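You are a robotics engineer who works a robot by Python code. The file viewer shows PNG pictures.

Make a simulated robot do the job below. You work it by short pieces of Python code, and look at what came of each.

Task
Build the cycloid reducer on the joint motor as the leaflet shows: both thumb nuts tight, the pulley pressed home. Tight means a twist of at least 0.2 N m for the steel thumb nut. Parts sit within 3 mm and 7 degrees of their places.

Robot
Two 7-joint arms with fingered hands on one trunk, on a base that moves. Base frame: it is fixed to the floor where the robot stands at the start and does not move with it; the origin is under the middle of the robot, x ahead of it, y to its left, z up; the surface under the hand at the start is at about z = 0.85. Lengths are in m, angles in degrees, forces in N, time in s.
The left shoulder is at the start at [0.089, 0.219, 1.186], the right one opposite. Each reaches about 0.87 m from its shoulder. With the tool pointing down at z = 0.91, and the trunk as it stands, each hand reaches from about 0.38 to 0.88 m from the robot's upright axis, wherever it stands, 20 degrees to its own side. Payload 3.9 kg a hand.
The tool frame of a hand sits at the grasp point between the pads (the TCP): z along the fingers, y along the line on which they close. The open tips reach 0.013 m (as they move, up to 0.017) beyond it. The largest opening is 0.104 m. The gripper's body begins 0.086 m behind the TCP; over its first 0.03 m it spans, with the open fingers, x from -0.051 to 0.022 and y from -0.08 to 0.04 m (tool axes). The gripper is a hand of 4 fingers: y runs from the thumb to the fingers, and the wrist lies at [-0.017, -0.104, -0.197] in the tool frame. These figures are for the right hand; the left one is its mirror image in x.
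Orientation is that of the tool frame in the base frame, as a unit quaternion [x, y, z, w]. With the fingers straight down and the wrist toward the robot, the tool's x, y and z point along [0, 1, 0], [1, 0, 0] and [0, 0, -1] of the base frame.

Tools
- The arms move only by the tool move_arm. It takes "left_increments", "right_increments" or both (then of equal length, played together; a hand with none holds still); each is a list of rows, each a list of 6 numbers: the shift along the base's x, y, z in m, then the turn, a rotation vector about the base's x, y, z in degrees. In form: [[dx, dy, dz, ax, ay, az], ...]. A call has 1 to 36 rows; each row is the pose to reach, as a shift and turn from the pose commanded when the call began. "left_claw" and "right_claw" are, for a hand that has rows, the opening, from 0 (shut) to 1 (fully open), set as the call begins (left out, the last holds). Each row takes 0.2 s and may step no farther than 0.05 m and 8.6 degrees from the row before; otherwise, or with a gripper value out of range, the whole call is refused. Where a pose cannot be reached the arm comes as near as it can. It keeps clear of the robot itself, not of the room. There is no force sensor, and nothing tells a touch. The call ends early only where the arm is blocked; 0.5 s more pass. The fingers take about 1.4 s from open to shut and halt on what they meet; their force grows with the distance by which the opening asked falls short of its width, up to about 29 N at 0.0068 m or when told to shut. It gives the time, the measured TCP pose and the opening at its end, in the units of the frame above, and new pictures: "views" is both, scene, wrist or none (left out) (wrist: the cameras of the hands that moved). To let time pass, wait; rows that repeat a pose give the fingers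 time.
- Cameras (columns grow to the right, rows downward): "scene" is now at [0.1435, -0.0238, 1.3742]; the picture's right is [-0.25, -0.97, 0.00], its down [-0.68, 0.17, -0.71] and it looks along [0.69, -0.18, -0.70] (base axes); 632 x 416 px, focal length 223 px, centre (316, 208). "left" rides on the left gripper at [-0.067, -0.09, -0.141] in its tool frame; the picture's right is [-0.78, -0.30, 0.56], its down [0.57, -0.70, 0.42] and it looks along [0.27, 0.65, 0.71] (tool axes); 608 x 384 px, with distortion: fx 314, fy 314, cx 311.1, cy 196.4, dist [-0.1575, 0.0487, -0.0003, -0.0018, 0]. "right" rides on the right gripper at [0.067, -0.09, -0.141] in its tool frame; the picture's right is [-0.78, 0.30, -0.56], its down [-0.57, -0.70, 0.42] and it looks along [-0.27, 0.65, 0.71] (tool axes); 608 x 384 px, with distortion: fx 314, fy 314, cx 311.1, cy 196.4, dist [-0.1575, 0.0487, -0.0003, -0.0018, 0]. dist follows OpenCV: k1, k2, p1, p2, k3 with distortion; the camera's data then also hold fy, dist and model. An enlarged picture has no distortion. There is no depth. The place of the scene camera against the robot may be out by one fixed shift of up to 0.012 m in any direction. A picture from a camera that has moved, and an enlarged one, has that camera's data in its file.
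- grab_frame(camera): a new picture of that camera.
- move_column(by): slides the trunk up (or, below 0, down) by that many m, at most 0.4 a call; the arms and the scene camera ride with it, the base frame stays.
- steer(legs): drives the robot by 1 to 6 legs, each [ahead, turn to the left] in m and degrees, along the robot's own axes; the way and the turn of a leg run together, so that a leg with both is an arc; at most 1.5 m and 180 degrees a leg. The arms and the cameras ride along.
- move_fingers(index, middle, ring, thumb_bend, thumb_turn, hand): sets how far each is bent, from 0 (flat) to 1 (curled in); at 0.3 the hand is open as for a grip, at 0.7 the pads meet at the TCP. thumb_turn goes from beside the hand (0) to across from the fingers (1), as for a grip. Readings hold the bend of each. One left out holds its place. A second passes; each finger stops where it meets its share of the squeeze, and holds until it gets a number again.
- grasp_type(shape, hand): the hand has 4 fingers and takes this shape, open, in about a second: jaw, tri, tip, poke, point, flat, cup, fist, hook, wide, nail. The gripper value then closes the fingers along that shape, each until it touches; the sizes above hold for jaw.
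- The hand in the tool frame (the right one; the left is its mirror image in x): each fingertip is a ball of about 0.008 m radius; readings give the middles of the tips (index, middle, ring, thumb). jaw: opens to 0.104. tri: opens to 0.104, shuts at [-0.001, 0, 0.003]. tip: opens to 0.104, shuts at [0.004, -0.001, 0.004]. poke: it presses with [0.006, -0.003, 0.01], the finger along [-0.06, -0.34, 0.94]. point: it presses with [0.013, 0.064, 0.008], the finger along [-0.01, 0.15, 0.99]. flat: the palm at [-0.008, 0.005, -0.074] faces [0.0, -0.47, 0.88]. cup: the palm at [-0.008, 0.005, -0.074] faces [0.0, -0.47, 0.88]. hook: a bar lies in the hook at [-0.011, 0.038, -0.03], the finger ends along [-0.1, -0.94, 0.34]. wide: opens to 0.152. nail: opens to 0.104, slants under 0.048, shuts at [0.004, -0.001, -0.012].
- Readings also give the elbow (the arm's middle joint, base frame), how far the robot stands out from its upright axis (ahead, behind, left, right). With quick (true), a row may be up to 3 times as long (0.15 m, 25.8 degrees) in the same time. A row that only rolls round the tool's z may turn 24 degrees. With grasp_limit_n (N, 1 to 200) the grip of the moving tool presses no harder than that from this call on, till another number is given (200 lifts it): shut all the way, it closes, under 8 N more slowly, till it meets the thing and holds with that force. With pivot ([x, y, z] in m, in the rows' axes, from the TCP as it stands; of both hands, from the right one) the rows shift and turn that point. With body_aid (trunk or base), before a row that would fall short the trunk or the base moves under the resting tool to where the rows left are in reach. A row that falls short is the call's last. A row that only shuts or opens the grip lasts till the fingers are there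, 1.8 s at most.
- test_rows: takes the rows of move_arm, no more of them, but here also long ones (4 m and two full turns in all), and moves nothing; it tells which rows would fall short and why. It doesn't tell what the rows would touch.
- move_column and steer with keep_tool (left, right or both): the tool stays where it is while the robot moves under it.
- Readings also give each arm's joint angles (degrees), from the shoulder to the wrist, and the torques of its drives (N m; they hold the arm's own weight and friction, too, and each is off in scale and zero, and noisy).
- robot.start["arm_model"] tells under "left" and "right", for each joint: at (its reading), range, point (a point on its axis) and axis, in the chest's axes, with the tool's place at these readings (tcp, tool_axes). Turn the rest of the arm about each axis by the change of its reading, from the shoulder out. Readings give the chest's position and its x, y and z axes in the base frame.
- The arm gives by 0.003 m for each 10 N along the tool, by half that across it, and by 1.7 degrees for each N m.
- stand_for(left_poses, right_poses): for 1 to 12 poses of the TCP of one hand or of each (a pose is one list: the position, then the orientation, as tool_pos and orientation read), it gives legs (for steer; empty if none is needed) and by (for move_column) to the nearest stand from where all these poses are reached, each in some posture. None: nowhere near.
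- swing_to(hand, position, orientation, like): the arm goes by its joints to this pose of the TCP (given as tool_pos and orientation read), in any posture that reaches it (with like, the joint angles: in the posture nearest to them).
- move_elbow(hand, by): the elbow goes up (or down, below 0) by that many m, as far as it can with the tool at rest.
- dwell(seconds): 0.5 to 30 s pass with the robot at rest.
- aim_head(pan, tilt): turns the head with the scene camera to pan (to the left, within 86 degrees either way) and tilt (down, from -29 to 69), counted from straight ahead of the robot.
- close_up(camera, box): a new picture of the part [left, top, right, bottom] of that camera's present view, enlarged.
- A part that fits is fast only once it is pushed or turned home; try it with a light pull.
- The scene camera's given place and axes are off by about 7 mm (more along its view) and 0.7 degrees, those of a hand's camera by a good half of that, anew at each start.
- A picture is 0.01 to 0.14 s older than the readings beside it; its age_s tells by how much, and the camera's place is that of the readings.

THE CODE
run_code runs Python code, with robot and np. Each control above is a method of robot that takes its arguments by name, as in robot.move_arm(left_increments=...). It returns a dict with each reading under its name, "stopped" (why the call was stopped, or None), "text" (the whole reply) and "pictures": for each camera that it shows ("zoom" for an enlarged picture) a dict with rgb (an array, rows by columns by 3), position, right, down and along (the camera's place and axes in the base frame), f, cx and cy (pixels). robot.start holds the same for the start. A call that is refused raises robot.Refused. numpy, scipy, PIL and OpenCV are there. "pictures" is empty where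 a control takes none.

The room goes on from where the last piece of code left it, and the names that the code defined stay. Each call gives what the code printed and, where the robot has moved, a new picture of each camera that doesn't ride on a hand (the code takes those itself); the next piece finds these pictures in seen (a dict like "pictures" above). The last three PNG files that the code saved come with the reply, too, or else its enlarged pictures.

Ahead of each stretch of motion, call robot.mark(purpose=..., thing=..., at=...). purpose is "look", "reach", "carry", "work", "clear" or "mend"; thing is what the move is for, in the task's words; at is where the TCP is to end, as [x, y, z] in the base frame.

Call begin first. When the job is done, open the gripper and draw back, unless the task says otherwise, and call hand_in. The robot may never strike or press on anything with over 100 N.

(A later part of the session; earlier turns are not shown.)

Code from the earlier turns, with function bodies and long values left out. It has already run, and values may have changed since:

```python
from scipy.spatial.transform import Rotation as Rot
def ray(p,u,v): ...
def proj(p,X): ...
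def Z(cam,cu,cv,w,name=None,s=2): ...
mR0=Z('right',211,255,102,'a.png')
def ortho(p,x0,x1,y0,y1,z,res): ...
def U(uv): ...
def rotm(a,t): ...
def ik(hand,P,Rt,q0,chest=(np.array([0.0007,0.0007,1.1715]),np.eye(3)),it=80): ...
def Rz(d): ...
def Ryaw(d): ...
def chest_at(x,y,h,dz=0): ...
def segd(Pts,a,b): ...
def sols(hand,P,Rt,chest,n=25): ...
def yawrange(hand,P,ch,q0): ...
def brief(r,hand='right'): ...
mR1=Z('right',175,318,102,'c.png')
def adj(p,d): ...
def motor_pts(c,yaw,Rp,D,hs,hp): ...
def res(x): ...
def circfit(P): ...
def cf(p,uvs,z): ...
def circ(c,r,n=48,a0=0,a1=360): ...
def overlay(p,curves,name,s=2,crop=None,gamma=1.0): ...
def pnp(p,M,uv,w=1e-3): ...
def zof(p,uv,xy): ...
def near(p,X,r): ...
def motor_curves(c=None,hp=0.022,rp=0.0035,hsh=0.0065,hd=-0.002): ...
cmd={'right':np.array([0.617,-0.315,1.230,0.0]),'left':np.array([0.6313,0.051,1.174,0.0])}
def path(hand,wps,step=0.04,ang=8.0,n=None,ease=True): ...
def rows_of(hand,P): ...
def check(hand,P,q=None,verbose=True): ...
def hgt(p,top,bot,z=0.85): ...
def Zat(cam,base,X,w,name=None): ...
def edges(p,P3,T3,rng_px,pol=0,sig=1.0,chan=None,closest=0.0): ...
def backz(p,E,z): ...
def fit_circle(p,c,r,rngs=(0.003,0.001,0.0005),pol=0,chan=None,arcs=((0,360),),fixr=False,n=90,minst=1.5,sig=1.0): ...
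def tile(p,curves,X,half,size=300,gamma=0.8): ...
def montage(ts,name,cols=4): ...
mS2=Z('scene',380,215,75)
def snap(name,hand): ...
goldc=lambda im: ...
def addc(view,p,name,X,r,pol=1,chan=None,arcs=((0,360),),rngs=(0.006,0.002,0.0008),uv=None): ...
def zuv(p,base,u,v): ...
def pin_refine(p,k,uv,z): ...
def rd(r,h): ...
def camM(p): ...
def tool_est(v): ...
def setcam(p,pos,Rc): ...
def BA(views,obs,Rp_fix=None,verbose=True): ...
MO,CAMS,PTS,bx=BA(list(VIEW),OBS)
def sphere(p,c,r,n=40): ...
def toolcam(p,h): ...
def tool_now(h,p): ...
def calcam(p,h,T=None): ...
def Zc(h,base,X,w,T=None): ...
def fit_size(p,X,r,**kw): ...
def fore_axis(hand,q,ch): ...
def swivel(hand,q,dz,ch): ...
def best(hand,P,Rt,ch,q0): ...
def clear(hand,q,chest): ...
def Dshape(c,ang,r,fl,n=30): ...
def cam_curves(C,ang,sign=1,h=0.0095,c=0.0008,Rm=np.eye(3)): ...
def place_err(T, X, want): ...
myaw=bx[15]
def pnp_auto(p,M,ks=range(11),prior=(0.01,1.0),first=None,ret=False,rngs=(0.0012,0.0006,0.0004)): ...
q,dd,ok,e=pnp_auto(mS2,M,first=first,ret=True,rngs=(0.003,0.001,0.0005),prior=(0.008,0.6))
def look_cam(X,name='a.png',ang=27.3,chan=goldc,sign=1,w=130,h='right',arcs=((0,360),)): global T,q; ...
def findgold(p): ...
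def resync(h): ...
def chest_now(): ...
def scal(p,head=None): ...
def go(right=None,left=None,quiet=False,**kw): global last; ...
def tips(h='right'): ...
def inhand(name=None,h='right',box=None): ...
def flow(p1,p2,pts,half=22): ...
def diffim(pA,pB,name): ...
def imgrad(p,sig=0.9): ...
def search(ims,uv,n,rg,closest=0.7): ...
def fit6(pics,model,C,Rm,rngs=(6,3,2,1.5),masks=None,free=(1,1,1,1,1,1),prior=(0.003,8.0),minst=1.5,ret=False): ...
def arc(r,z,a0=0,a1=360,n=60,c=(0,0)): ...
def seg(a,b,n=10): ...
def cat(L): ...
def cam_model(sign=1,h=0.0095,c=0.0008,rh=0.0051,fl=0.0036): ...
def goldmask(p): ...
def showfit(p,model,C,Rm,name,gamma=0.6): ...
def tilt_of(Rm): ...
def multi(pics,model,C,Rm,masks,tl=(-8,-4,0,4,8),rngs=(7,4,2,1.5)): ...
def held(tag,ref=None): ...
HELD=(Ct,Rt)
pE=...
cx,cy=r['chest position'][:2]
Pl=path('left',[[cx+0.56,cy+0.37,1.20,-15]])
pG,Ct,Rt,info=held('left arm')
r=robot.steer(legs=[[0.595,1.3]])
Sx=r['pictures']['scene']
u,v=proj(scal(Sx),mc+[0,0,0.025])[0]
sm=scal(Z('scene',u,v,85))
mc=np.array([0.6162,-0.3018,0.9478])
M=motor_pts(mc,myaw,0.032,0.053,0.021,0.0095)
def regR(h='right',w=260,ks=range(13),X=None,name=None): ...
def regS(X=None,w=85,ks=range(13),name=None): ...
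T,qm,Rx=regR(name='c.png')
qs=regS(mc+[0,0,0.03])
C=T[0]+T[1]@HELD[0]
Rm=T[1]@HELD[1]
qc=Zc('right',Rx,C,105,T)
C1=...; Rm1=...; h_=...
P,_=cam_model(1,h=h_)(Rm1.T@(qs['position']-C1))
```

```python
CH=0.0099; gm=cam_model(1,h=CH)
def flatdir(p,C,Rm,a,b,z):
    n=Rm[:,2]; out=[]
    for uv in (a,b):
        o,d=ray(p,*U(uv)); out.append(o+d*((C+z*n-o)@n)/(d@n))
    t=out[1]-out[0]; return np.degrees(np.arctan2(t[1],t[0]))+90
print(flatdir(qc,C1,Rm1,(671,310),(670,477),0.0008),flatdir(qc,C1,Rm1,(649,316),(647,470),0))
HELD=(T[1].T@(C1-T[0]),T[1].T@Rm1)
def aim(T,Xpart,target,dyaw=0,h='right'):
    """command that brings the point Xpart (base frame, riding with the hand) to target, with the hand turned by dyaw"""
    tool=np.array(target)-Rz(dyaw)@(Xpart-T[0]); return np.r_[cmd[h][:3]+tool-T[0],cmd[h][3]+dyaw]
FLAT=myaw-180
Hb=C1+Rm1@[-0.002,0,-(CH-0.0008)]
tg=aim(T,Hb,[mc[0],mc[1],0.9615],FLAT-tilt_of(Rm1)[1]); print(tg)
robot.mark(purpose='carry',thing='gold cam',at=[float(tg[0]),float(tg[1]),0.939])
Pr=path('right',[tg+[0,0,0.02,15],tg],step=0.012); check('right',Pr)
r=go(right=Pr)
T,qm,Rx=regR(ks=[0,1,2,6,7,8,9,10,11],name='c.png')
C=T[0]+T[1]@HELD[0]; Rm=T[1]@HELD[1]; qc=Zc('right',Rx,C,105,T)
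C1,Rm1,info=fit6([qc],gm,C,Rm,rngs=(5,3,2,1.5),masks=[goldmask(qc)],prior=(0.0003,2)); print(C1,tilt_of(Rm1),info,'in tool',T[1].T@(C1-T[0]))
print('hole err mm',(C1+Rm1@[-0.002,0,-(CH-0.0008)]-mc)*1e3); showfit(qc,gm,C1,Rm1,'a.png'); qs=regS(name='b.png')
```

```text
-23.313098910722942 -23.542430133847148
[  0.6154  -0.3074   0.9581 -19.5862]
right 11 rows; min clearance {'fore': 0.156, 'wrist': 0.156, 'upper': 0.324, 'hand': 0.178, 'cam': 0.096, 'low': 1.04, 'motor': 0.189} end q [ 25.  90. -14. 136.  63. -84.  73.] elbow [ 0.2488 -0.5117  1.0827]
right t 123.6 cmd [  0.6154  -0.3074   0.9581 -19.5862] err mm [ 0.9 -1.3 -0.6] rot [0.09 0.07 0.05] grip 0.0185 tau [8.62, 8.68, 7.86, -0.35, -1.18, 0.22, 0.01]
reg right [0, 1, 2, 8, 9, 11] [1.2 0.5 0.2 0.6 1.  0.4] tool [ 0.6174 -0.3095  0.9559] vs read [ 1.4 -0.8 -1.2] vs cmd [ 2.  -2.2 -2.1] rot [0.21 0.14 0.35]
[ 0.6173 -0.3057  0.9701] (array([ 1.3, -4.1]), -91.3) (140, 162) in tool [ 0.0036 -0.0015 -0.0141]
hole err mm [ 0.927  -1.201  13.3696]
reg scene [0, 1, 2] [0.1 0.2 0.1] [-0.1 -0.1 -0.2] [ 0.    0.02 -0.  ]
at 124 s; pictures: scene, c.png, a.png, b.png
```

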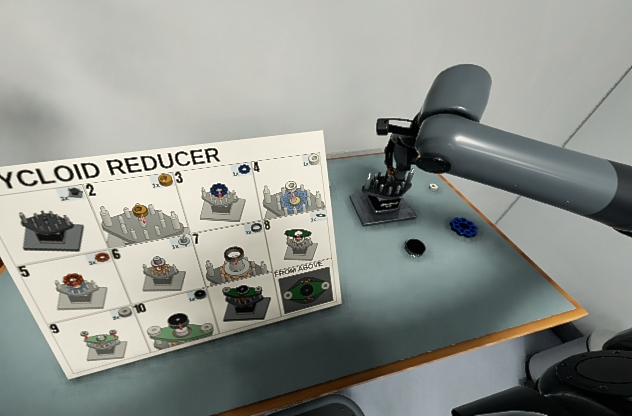

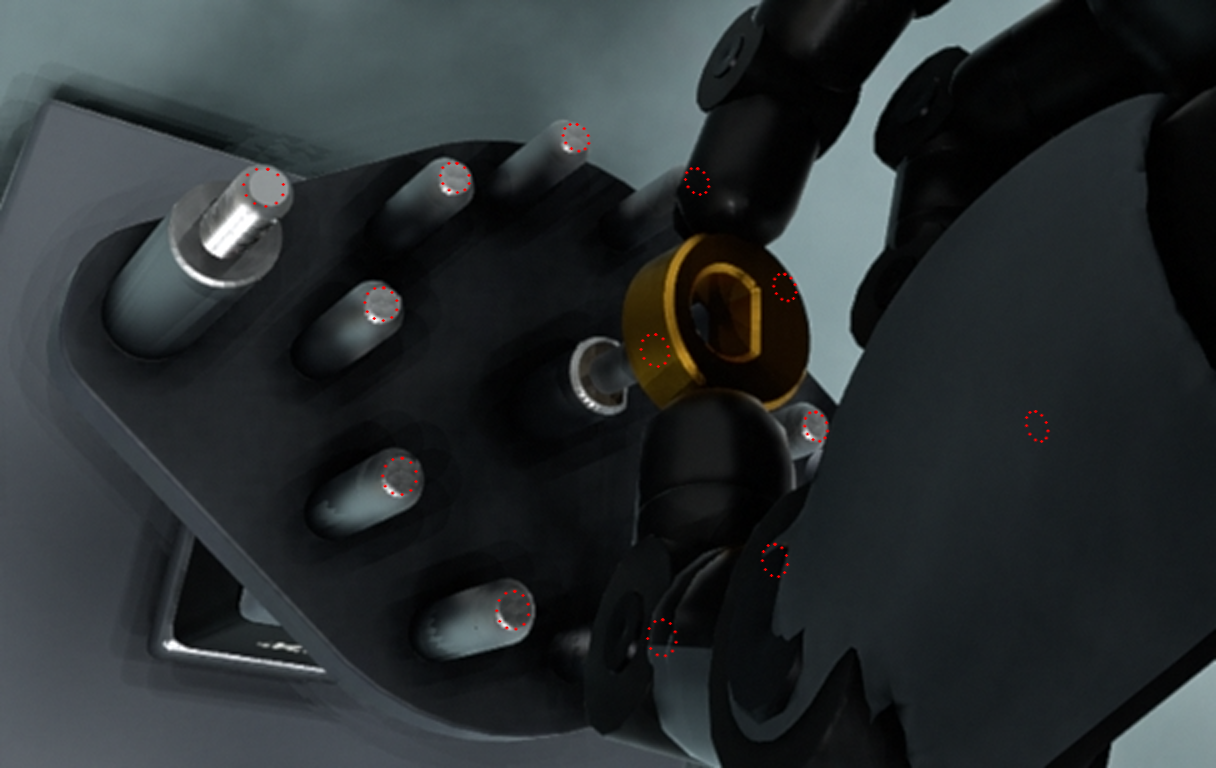

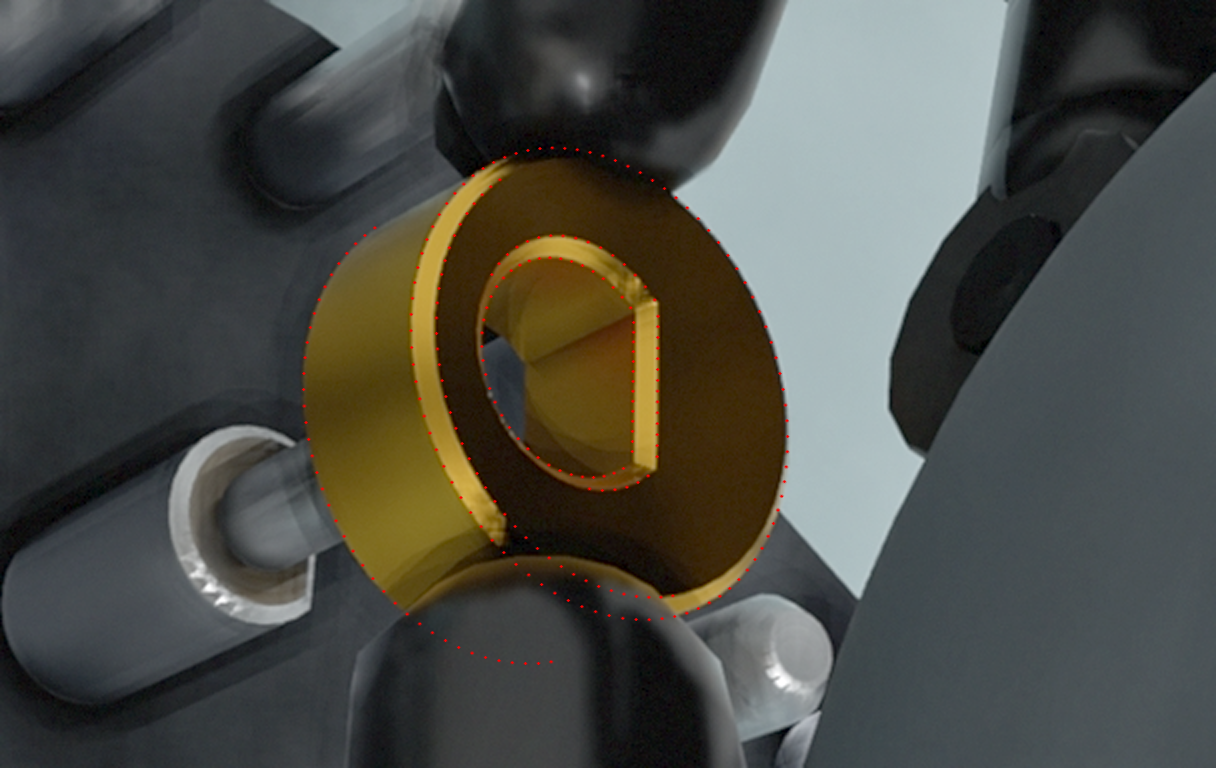

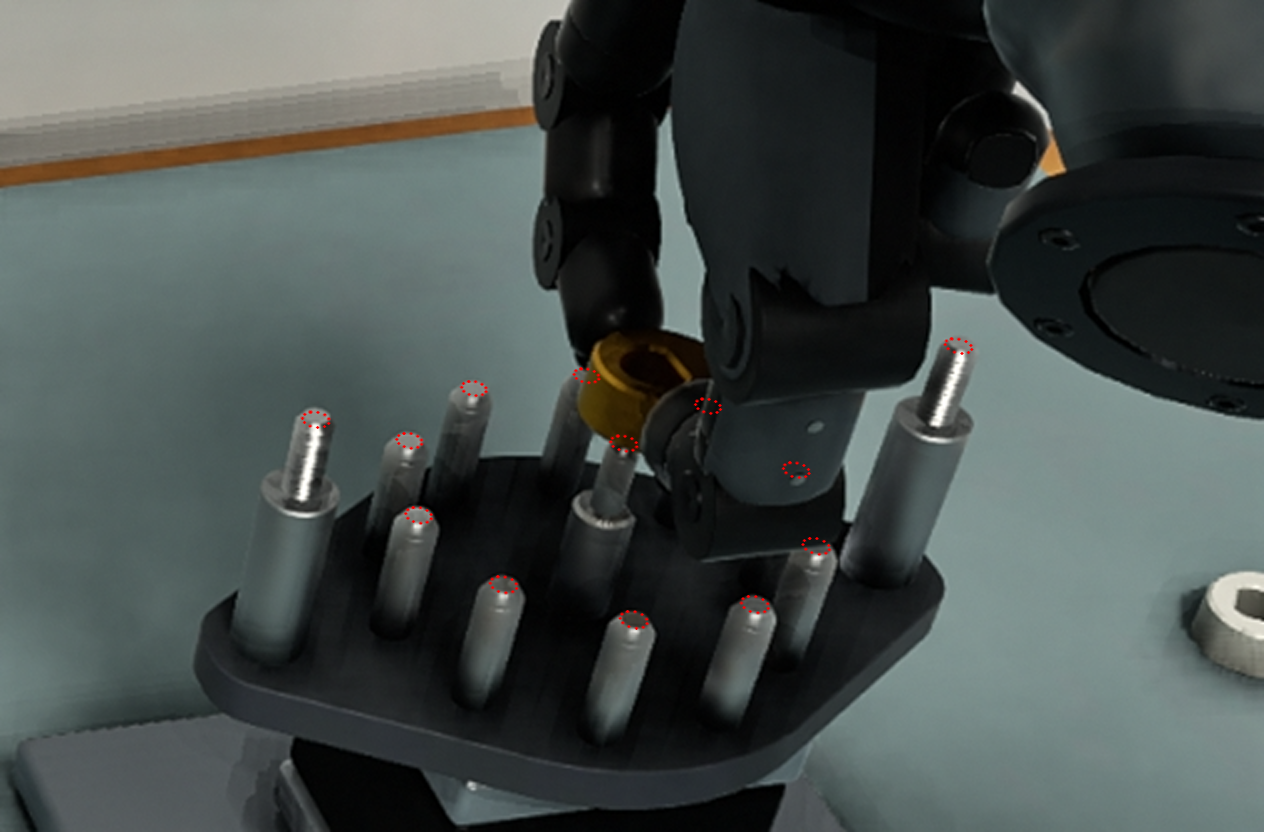

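```python
MD=dict(rp=0.0035,rt=0.0021,hc=0.003,hp=0.022,rpost=0.006,zs=0.007,rs=0.003,zst=0.021,rD=0.00485,zD=-0.003,cD=0.0006,fl=0.0034,rpil=0.0025)
def cyl_lines(c,r,z0,z1,v,n=6):
    d=v[:2]-np.array(c); a=np.arctan2(d[1],d[0]); b=np.arccos(r/np.linalg.norm(d)); L=[]
    for s_ in (-1,1):
        x=c[0]+r*np.cos(a+s_*b); y=c[1]+r*np.sin(a+s_*b); L.append(seg([x,y,z0],[x,y,z1],n))
    return L
def motor_model(pins=range(10),posts=(0,1),shaft=True,D=MD,zmin=-0.022,studs=True,tag=None):
    """frame: origin in the middle of the pin tops, x toward the left post"""
    def m(v):
        L=[]; tg_=[]
        def add(l,t): L.append(l); tg_.extend([t]*len(l[0]))
        for k in pins:
            a=np.radians(-36*k); c=(0.032*np.cos(a),0.032*np.sin(a)); az=np.degrees(np.arctan2(v[1]-c[1],v[0]-c[0]))
            add(arc(D['rt'],0,az+70,az+290,16,c),'ptop')
            for l in cyl_lines(c,D['rp'],max(zmin,-D['hp']+0.003),-D['hc']-0.0005,v): add(l,'pside')
            if zmin<=-D['hp']: add(arc(D['rp'],-D['hp'],az-75,az+76,16,c),'pbase')
        for k in posts:
            c=(0.053*(1-2*k),0); az=np.degrees(np.arctan2(v[1],v[0]-c[0]))
            add(arc(D['rpost'],-D['hp'],az-75,az+76,24,c),'postbase')
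            for l in cyl_lines(c,D['rpost'],-D['hp']+0.002,D['zs']-0.001,v,8): add(l,'postside')
            if studs:
                add(arc(D['rpost'],D['zs']-0.0003,az-130,az+131,30,c),'shoulder')
                for l in cyl_lines(c,D['rs'],D['zs']+0.002,D['zst']-0.002,v,6): add(l,'stud')
        if shaft:
            az=np.degrees(np.arctan2(v[1],v[0])); a0=np.degrees(np.arccos(D['fl']/D['rD']))
            for r_,z_,t in ((D['rD'],D['zD']-D['cD'],'Drim'),(D['rD']-D['cD'],D['zD'],'Dtop'),(D['rD'],-D['hp'],'Dbase')):
                P,Tn=arc(r_,z_,az-85,az+86,40); keep=P[:,0]>-D['fl']+0.0003; add((P[keep],Tn[keep]),t)
        if tag is not None: tag[:]=tg_
        return cat(L)
    return m
def reg6(p,model,prior=(0.002,0.3),rngs=(5,3,2,1.5),mask=None,minst=1.0):
    C,Rm,info,D=fit6([p],model,mc,Rz(myaw),rngs=rngs,prior=prior,masks=[mask],ret=True,minst=minst)
    Rf=Rz(myaw)@Rm.T; return setcam(p,mc+Rf@(p['position']-C),Rf@camM(p)),info
def resid_by_tag(q,**kw):
    tag=[]; P,Tn=motor_model(tag=tag,**kw)(Rz(myaw).T@(q['position']-mc)); X=mc+P@Rz(myaw).T; uv=proj(q,X); t=proj(q,X+1e-4*Tn@Rz(myaw).T)-uv; t/=np.linalg.norm(t,axis=1)[:,None]; n=np.c_[t[:,1],-t[:,0]]
    E,st=search(imgrad(q),uv,n,3); tag=np.array(tag); sc=q['f']/((mc-q['position'])@q['along'])
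    cen=np.array([M[np.argmin(np.linalg.norm(M[:,:2]-x[:2],axis=1))] for x in X]); o=proj(q,X+1e-4*np.c_[(X-cen)[:,:2],0*X[:,0]])-uv; sg=np.sign((o*n).sum(1))
    e=((E-uv)*n).sum(1)*sg/sc*1e3
    print({t_:(round(float(np.median(e[(tag==t_)&(st>1.0)])),2),int(((tag==t_)&(st>1.0)).sum())) for t_ in np.unique(tag) if ((tag==t_)&(st>1.0)).sum()>2})
pR1=setcam(mR1,*CAMS['R1'][:2]); pR1=pnp_auto(pR1,M,rngs=(0.002,0.0008,0.0004)); pR0=pnp_auto(setcam(mR0,*CAMS['R0'][:2]),M,rngs=(0.002,0.0008,0.0004)); pS2=pnp_auto(adj(mS2,dd),M,rngs=(0.002,0.001,0.0005))
for p in (pR0,pR1,pS2):
    q_,info=reg6(p,motor_model()); print(info,end=' '); resid_by_tag(q_)
mm=motor_model(pins=[0,1,2,8,9],posts=[0]); q_,info=reg6(qm,mm); print(info,q_['position']-qm['position'],end=' '); resid_by_tag(q_,pins=[0,1,2,8,9],posts=[0])
showfit(q_,mm,mc,Rz(myaw),'a.png'); showfit(setcam(qc,q_['position'],camM(q_)),motor_model(pins=[2,3,5],posts=[]),mc,Rz(myaw),'b.png');
```

```text
(380, 416) {np.str_('Dbase'): (0.0, 16), np.str_('Drim'): (0.09, 16), np.str_('Dtop'): (-0.37, 16), np.str_('pbase'): (0.0, 70), np.str_('postbase'): (0.0, 22), np.str_('postside'): (0.0, 31), np.str_('pside'): (0.0, 113), np.str_('ptop'): (0.0, 100), np.str_('shoulder'): (-0.06, 43), np.str_('stud'): (0.0, 24)}
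(384, 422) {np.str_('Dbase'): (0.06, 18), np.str_('Drim'): (0.09, 18), np.str_('Dtop'): (-0.03, 18), np.str_('pbase'): (0.0, 70), np.str_('postbase'): (0.0, 22), np.str_('postside'): (0.0, 31), np.str_('pside'): (0.0, 114), np.str_('ptop'): (0.0, 100), np.str_('shoulder'): (-0.06, 44), np.str_('stud'): (0.0, 24)}
(340, 396) {np.str_('Dbase'): (0.0, 16), np.str_('Drim'): (-0.08, 18), np.str_('Dtop'): (-0.4, 19), np.str_('pbase'): (0.08, 67), np.str_('postbase'): (0.16, 22), np.str_('postside'): (-0.08, 31), np.str_('pside'): (0.0, 117), np.str_('ptop'): (0.08, 99), np.str_('shoulder'): (-0.08, 43), np.str_('stud'): (0.0, 21)}
(198, 226) [-0.0008  0.0021 -0.001 ] {np.str_('Dbase'): (0.06, 12), np.str_('Drim'): (0.13, 19), np.str_('Dtop'): (-0.13, 19), np.str_('pbase'): (0.06, 29), np.str_('postbase'): (-0.06, 11), np.str_('postside'): (0.0, 16), np.str_('pside'): (0.06, 60), np.str_('ptop'): (0.0, 50), np.str_('shoulder'): (0.0, 22), np.str_('stud'): (0.0, 12)}
at 124 s; pictures: a.png, b.png
```

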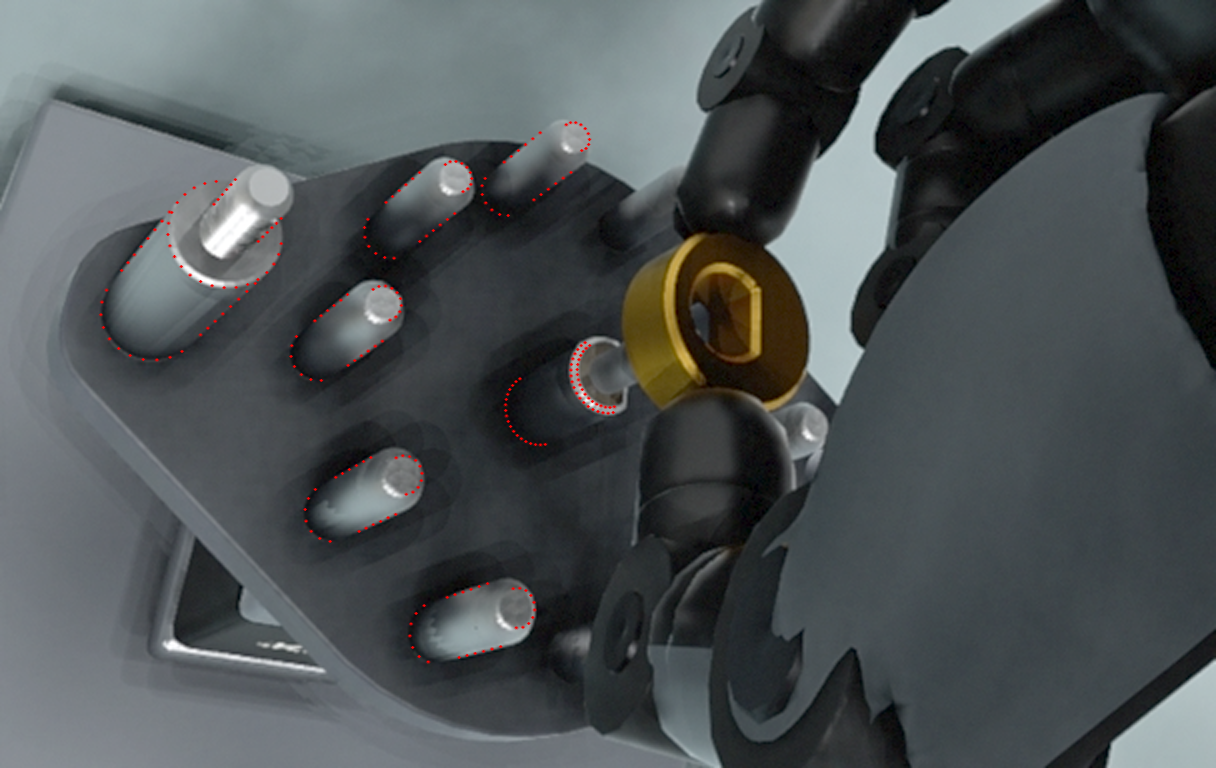

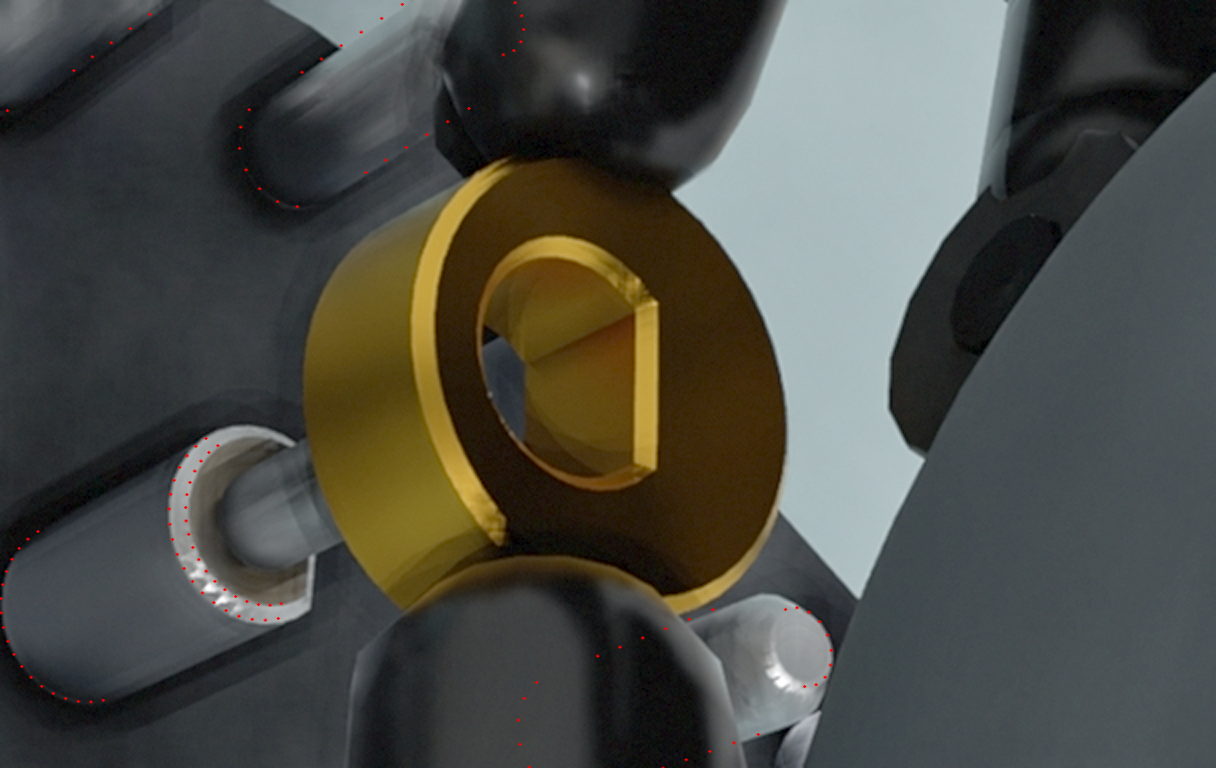

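```python
MD.update(rD=0.0049,cD=0.0009,zD=-0.0028)
def regR(h='right',w=260,X=None,name=None,mask=None,rngs=(9,5,3,2,1.5),**kw):
    p=robot.grab_frame(camera=h)['pictures'][h]; T0=tool_now(h,p); qm=Zc(h,p,mc if X is None else X,w,T0); mm=motor_model(**kw)
    best=None
    for d0 in ([0,0,0],[1,0,0],[-1,0,0],[0,1,0],[0,-1,0]):
        q,info=reg6(adj(qm,np.r_[np.array(d0)*0.0012,0,0,0]),mm,rngs=rngs,mask=None if mask is None else mask(qm))
        if best is None or info[0]>best[1][0]: best=(q,info)
    q,info=best; Rt=camM(q)@MO[h][1].T; t=q['position']-Rt@MO[h][0]
    print('reg',h,info,'tool',t,'vs read',np.round((t-T0[0])*1e3,1),'vs cmd',np.round((t-cmd[h][:3])*1e3,1),'rot',np.round(np.degrees(Rot.from_matrix(Rt@Ryaw(cmd[h][3]).T).as_rotvec()),2))
    if name: showfit(q,mm,mc,Rz(myaw),name)
    return (t,Rt),q,p
def regS(X=None,w=85,name=None,mask=None,**kw):
    p=scal(robot.grab_frame(camera='scene')['pictures']['scene']); u,v=proj(p,mc+[0,0,0.01] if X is None else X)[0]; sm=scal(Z('scene',u,v,w)); mm=motor_model(**kw)
    best=None
    for d0 in ([0,0,0],[0,0,1],[0,0,-1],[0,1,0],[0,-1,0]):
        q,info=reg6(adj(sm,np.r_[np.array(d0)*0.0012,0,0,0]),mm,rngs=(6,3,2,1.5),mask=None if mask is None else mask(sm))
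        if best is None or info[0]>best[1][0]: best=(q,info)
    q,info=best; print('reg scene',info)
    if name: showfit(q,mm,mc,Rz(myaw),name)
    return q
def cam_err(pinsR=(0,1,2,8,9),pinsS=(0,1,2,6,7,8,9),model=None,maskf=goldmask,sign=1,scene=True,shaft=True,**kw):
    global T,C1,Rm1,qc,qs,HELD
    model=model or gm
    T,qm,Rx=regR(pins=pinsR,posts=[0],shaft=shaft,**kw)
    C=T[0]+T[1]@HELD[0]; Rm=T[1]@HELD[1]; qc=Zc('right',Rx,C,105,T); pics=[qc]
    if scene: qs=regS(pins=pinsS,shaft=shaft,**kw); pics.append(qs)
    C1,Rm1,info=fit6(pics,model,C,Rm,rngs=(5,3,2,1.5),masks=[maskf(p) for p in pics],prior=(0.001,3)); print('cam',C1,tilt_of(Rm1),info,'in tool',T[1].T@(C1-T[0]))
    Hb=C1+Rm1@[-sign*0.002,0,-(CH-0.0008)]; print('hole bottom - shaft, mm',np.round((Hb-mc)*1e3,2))
    montage([tile(p,[C1+model(Rm1.T@(p['position']-C1))[0]@Rm1.T],C1-[0,0,0.005],0.024,600,0.6) for p in pics],'a.png',2)
    return Hb
Hb=cam_err()
```

```text
reg right (202, 227) tool [ 0.6171 -0.3091  0.9563] vs read [ 1.1 -0.4 -0.8] vs cmd [ 1.7 -1.7 -1.8] rot [-0.32 -0.08  0.07]
reg scene (255, 291)
cam [ 0.617  -0.3053  0.9702] (array([ 1. , -3.3]), -91.3) (241, 296) in tool [ 0.0035 -0.0013 -0.0139]
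hole bottom - shaft, mm [ 0.71 -0.96 13.4 ]
at 124 s; pictures: a.png
```

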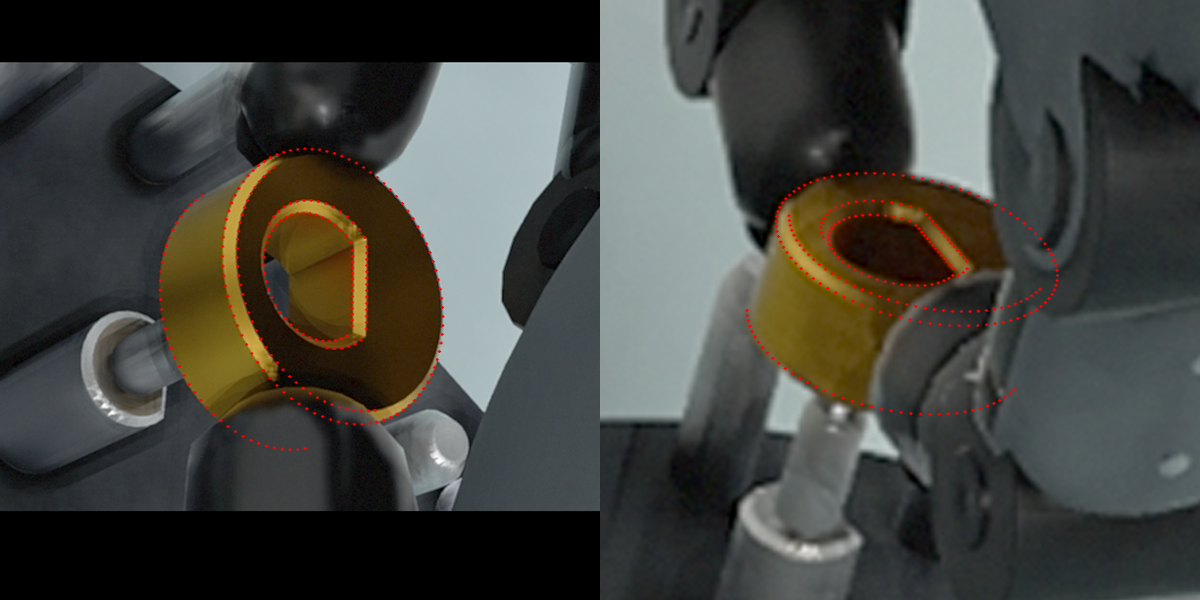

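```python
HELD=(T[1].T@(C1-T[0]),T[1].T@Rm1)
tg=aim(T,Hb,mc+[0,0,-0.001],-1.2)
r=go(right=path('right',[tg+[0,0,0.011,0],tg],step=0.005))
Hb=cam_err(shaft=False)
```

```text
right t 124.8 cmd [  0.6146  -0.3064   0.9437 -20.7862] err mm [ 0.5 -0.3 -2.1] rot [ 0.16 -0.03  0.01] grip 0.0185 tau [8.6, 8.53, 7.87, -0.03, -1.39, 0.28, 0.08]
reg right (167, 178) tool [ 0.6157 -0.3067  0.9409] vs read [ 0.7 -0.5 -0. ] vs cmd [ 1.1 -0.3 -2.7] rot [-0.55 -0.06  0.03]
reg scene (187, 230)
cam [ 0.6157 -0.3029  0.9547] (array([ 0.7, -2.3]), -92.3) (231, 305) in tool [ 0.0034 -0.0012 -0.0138]
hole bottom - shaft, mm [-0.53  1.24 -2.12]
at 125 s; pictures: scene, a.png
```

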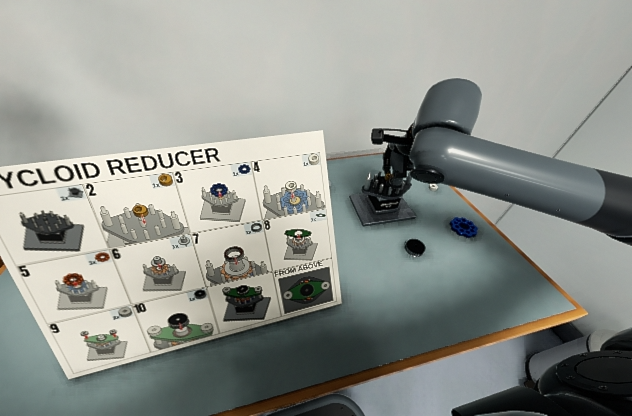

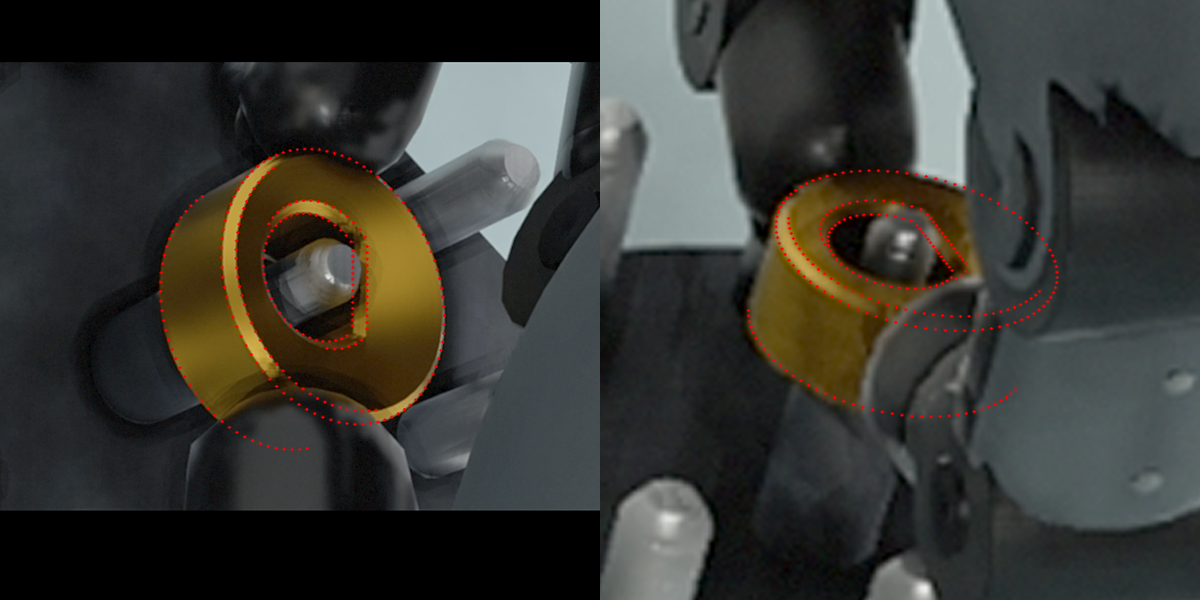

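```python
HELD=(T[1].T@(C1-T[0]),T[1].T@Rm1)
c0=cmd['right']+[0.0005,-0.0011,0,0]
r=go(right=[c0,c0,c0-[0,0,0.001,0],c0-[0,0,0.002,0],c0-[0,0,0.003,0]])
Hb=cam_err(shaft=False); tips()
```

```text
right t 126.0 cmd [  0.6151  -0.3075   0.9407 -20.7862] err mm [2.  0.3 0.3] rot [ 0.07 -0.09  0.01] grip 0.0185 tau [6.94, 8.02, 6.97, 0.42, -1.05, 0.23, 0.05]
reg right (166, 182) tool [ 0.6171 -0.3083  0.9401] vs read [ 0.2 -1.4 -0.5] vs cmd [ 2.  -0.8 -0.6] rot [-0.57 -0.16 -0.01]
reg scene (190, 231)
cam [ 0.617  -0.3045  0.9538] (array([ 0.4, -2.5]), -92.4) (228, 294) in tool [ 0.0034 -0.0013 -0.0138]
hole bottom - shaft, mm [ 0.86 -0.3  -2.96]
  tips [[0.0095, 0.0148, -0.012], [-0.0109, -0.0056, -0.0493], [-0.0294, -0.006, -0.0581], [0.0014, -0.0188, -0.0131]] [0.73, 0.95, 0.98, 0.5, 1.0]
at 126 s; pictures: scene, a.png
```

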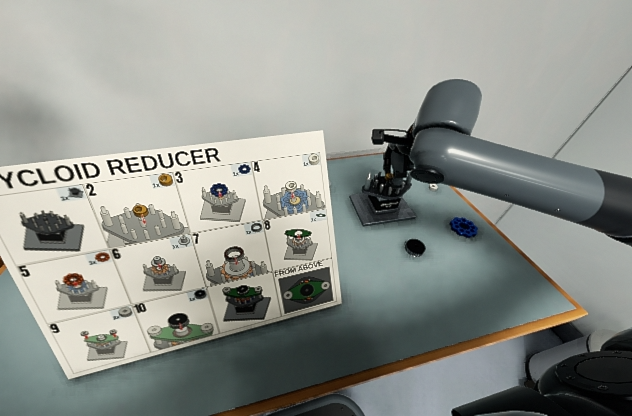

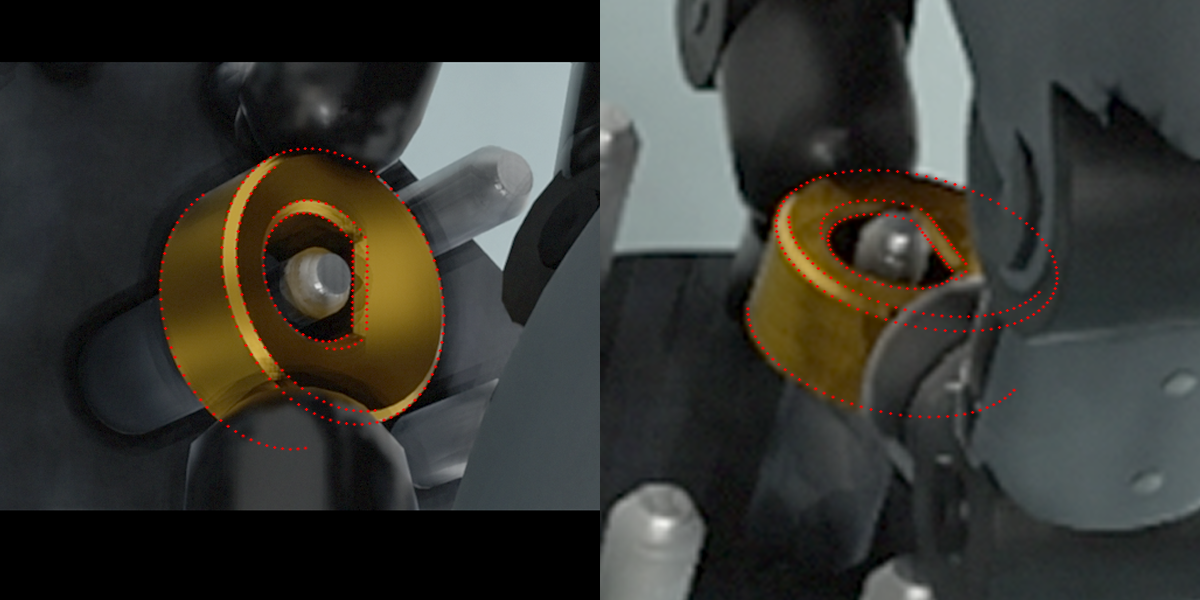

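```python
c0=cmd['right']+[-0.0005,0.0001,0.0012,0]
r=go(right=[c0,c0])
Hb=cam_err(shaft=False)
```

```text
right t 126.9 cmd [  0.6146  -0.3074   0.9419 -20.7862] err mm [ 1.2 -0.  -1. ] rot [ 0.22 -0.12  0.1 ] grip 0.0186 tau [7.53, 9.16, 7.67, -0.32, -0.98, 0.1, -0.01]
reg right (155, 172) tool [ 0.6162 -0.3084  0.9402] vs read [ 0.9 -1.1 -1. ] vs cmd [ 1.7 -1.  -1.7] rot [-0.54 -0.16  0.03]
reg scene (202, 239)
cam [ 0.6163 -0.3046  0.9539] (array([ 0.6, -2.5]), -92.5) (228, 288) in tool [ 0.0034 -0.0012 -0.0137]
hole bottom - shaft, mm [ 0.07 -0.45 -2.94]
at 127 s; pictures: scene, a.png
```

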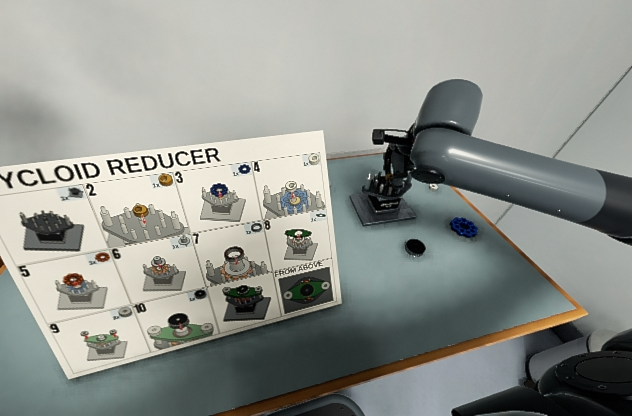

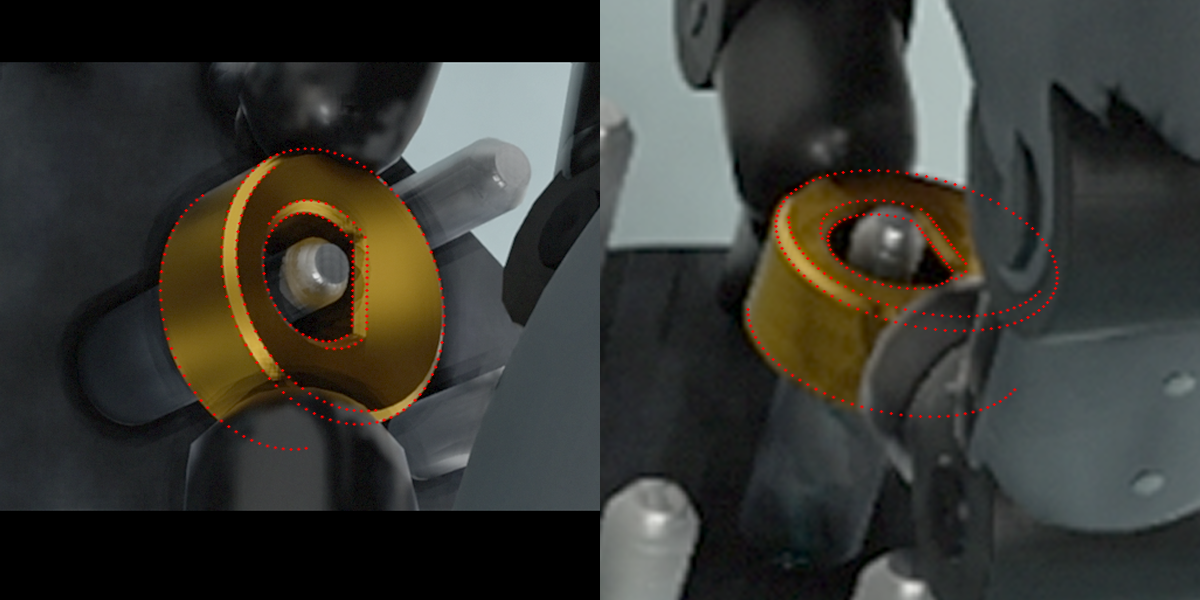

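```python
robot.mark(purpose='clear',thing='gold cam',at=[0.6146,-0.3074,0.97])
r=go(right=[cmd['right'].copy()],right_claw=0.28); tips()
T,qm,Rx=regR(pins=(0,1,2,8,9),posts=[0],shaft=False)
Cg=mc+Rz(FLAT)@[0.002,0,0]+[0,0,-0.022+CH-0.0008]
qc=Zc('right',Rx,Cg+[0,0,0.008],130,T); showfit(qc,gm,Cg,Rz(FLAT),'a.png'); qs=regS(pins=(0,1,2,6,7,8,9),shaft=False,w=60); showfit(qs,gm,Cg,Rz(FLAT),'b.png');
```

```text
right t 128.4 cmd [  0.6146  -0.3074   0.9419 -20.7862] err mm [ 0.3 -0.1 -0.2] rot [ 0.22 -0.12  0.1 ] grip 0.0295 tau [7.22, 8.88, 7.78, -0.22, -1.13, 0.18, 0.0]
  tips [[0.0097, 0.022, -0.0118], [-0.0109, -0.0056, -0.0493], [-0.0294, -0.006, -0.0581], [0.0, -0.0226, -0.0132]] [0.7, 0.95, 0.98, 0.5, 1.0]
reg right (164, 178) tool [ 0.616  -0.3074  0.9407] vs read [ 1.  -0.8 -0.8] vs cmd [ 1.4 -0.  -1.1] rot [-0.55 -0.3   0.01]
reg scene (176, 196)
at 128 s; pictures: scene, a.png, b.png
```

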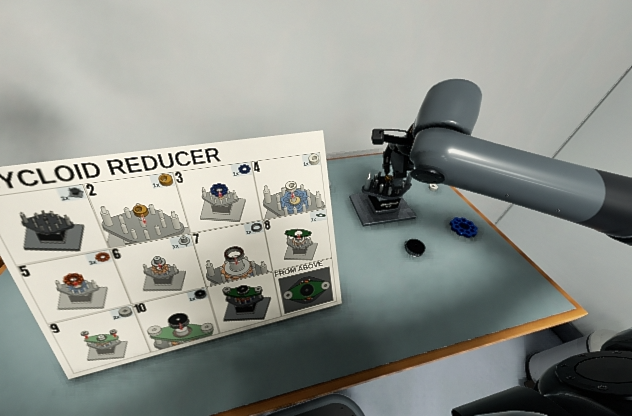

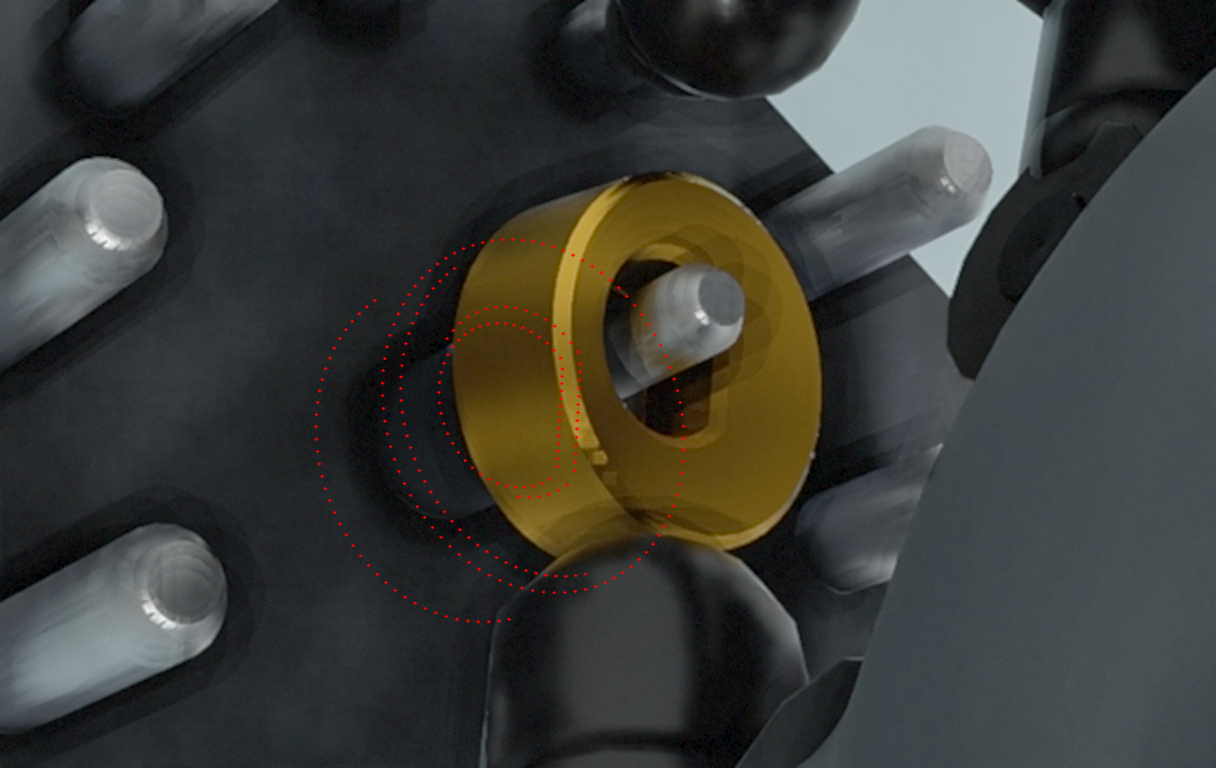

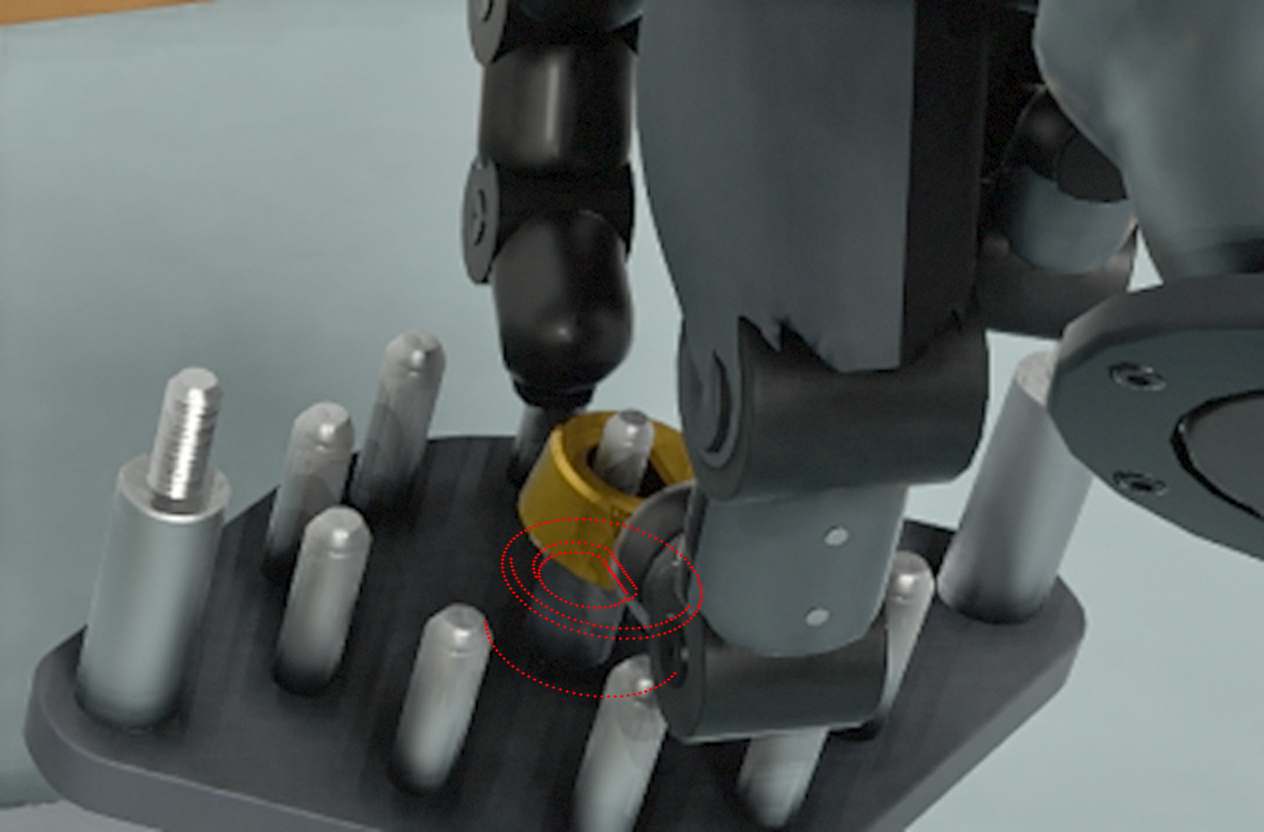

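```python
best=None
for a in (6,10,14):
  for b in (-4,0,4):
    R0_=Rot.from_rotvec(np.radians([a,b,0])).as_matrix()@Rz(FLAT); C0=mc+R0_@[0.002,0,0.0091]+[0,0,-0.0052]
    C1,Rm1,info=fit6([qc,qs],gm,C0,R0_,rngs=(12,7,4,2,1.5),masks=[goldmask(qc),goldmask(qs)])
    if best is None or info[0]>best[2][0]: best=(C1,Rm1,info)
C1,Rm1,info=best; print(C1,tilt_of(Rm1),info,'hole bottom',(C1+Rm1@[-0.002,0,-0.0091]-mc)*1e3,'hole top',(C1+Rm1@[-0.002,0,0.0008]-mc)*1e3)
montage([tile(p,[C1+gm(Rm1.T@(p['position']-C1))[0]@Rm1.T],C1-[0,0,0.005],0.024,600,0.6) for p in (qc,qs)],'a.png',2)
```

```text
[ 0.6155 -0.305   0.9499] (array([-4.1, -9.7]), -93.1) (229, 288) hole bottom [ 0.0639  0.3398 -6.5442] hole top [-0.6326 -1.3178  3.1912]
at 128 s; pictures: a.png
```

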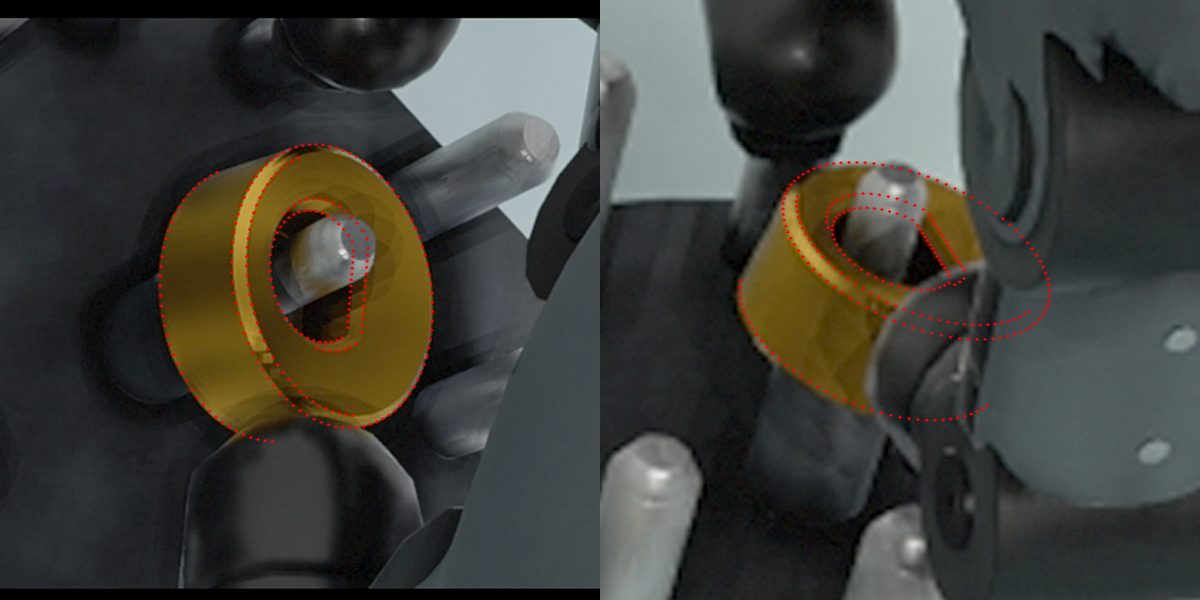

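```python
robot.mark(purpose='work',thing='gold cam (press it level on the shaft)',at=[0.622,-0.297,0.962])
P=path('right',[cmd['right']+[0,0,0.02,0],[0.622,-0.297,0.99,15]],step=0.02); r=go(right=P)
r=robot.grasp_type(shape='poke',hand='right'); last=r; tips()
T,qm,Rx=regR(pins=(0,1,2,6,7,8,9),posts=[0],shaft=False,name='a.png')
qs=regS(pins=range(10),shaft=False,w=85,X=mc+[0,0,0.025]); F=np.array(last['right_fingertips']); overlay(qs,[(sphere(qs,T[0]+T[1]@F[k],0.0072),k%3) for k in range(4)],'b.png',gamma=0.7);
```

```text
right t 130.5 cmd [ 0.622 -0.297  0.99  15.   ] err mm [1.6 0.  1.4] rot [ 0.02 -0.16 -0.05] grip 0.0291 tau [8.53, 10.35, 8.25, -0.45, -0.99, 0.58, 0.12]
  tips [[0.0072, 0.0054, 0.0043], [-0.0113, -0.0031, -0.0404], [-0.0302, -0.0064, -0.0502], [0.0123, 0.0002, -0.0353]] [0.7, 0.89, 0.92, 1.0, 0.93]
reg right (201, 231) tool [ 0.6236 -0.2978  0.9889] vs read [ 0.3 -0.2 -2.1] vs cmd [ 1.6 -0.8 -1.1] rot [-0.36 -0.17 -0.07]
reg scene (274, 333)
at 132 s; pictures: scene, a.png, b.png
```

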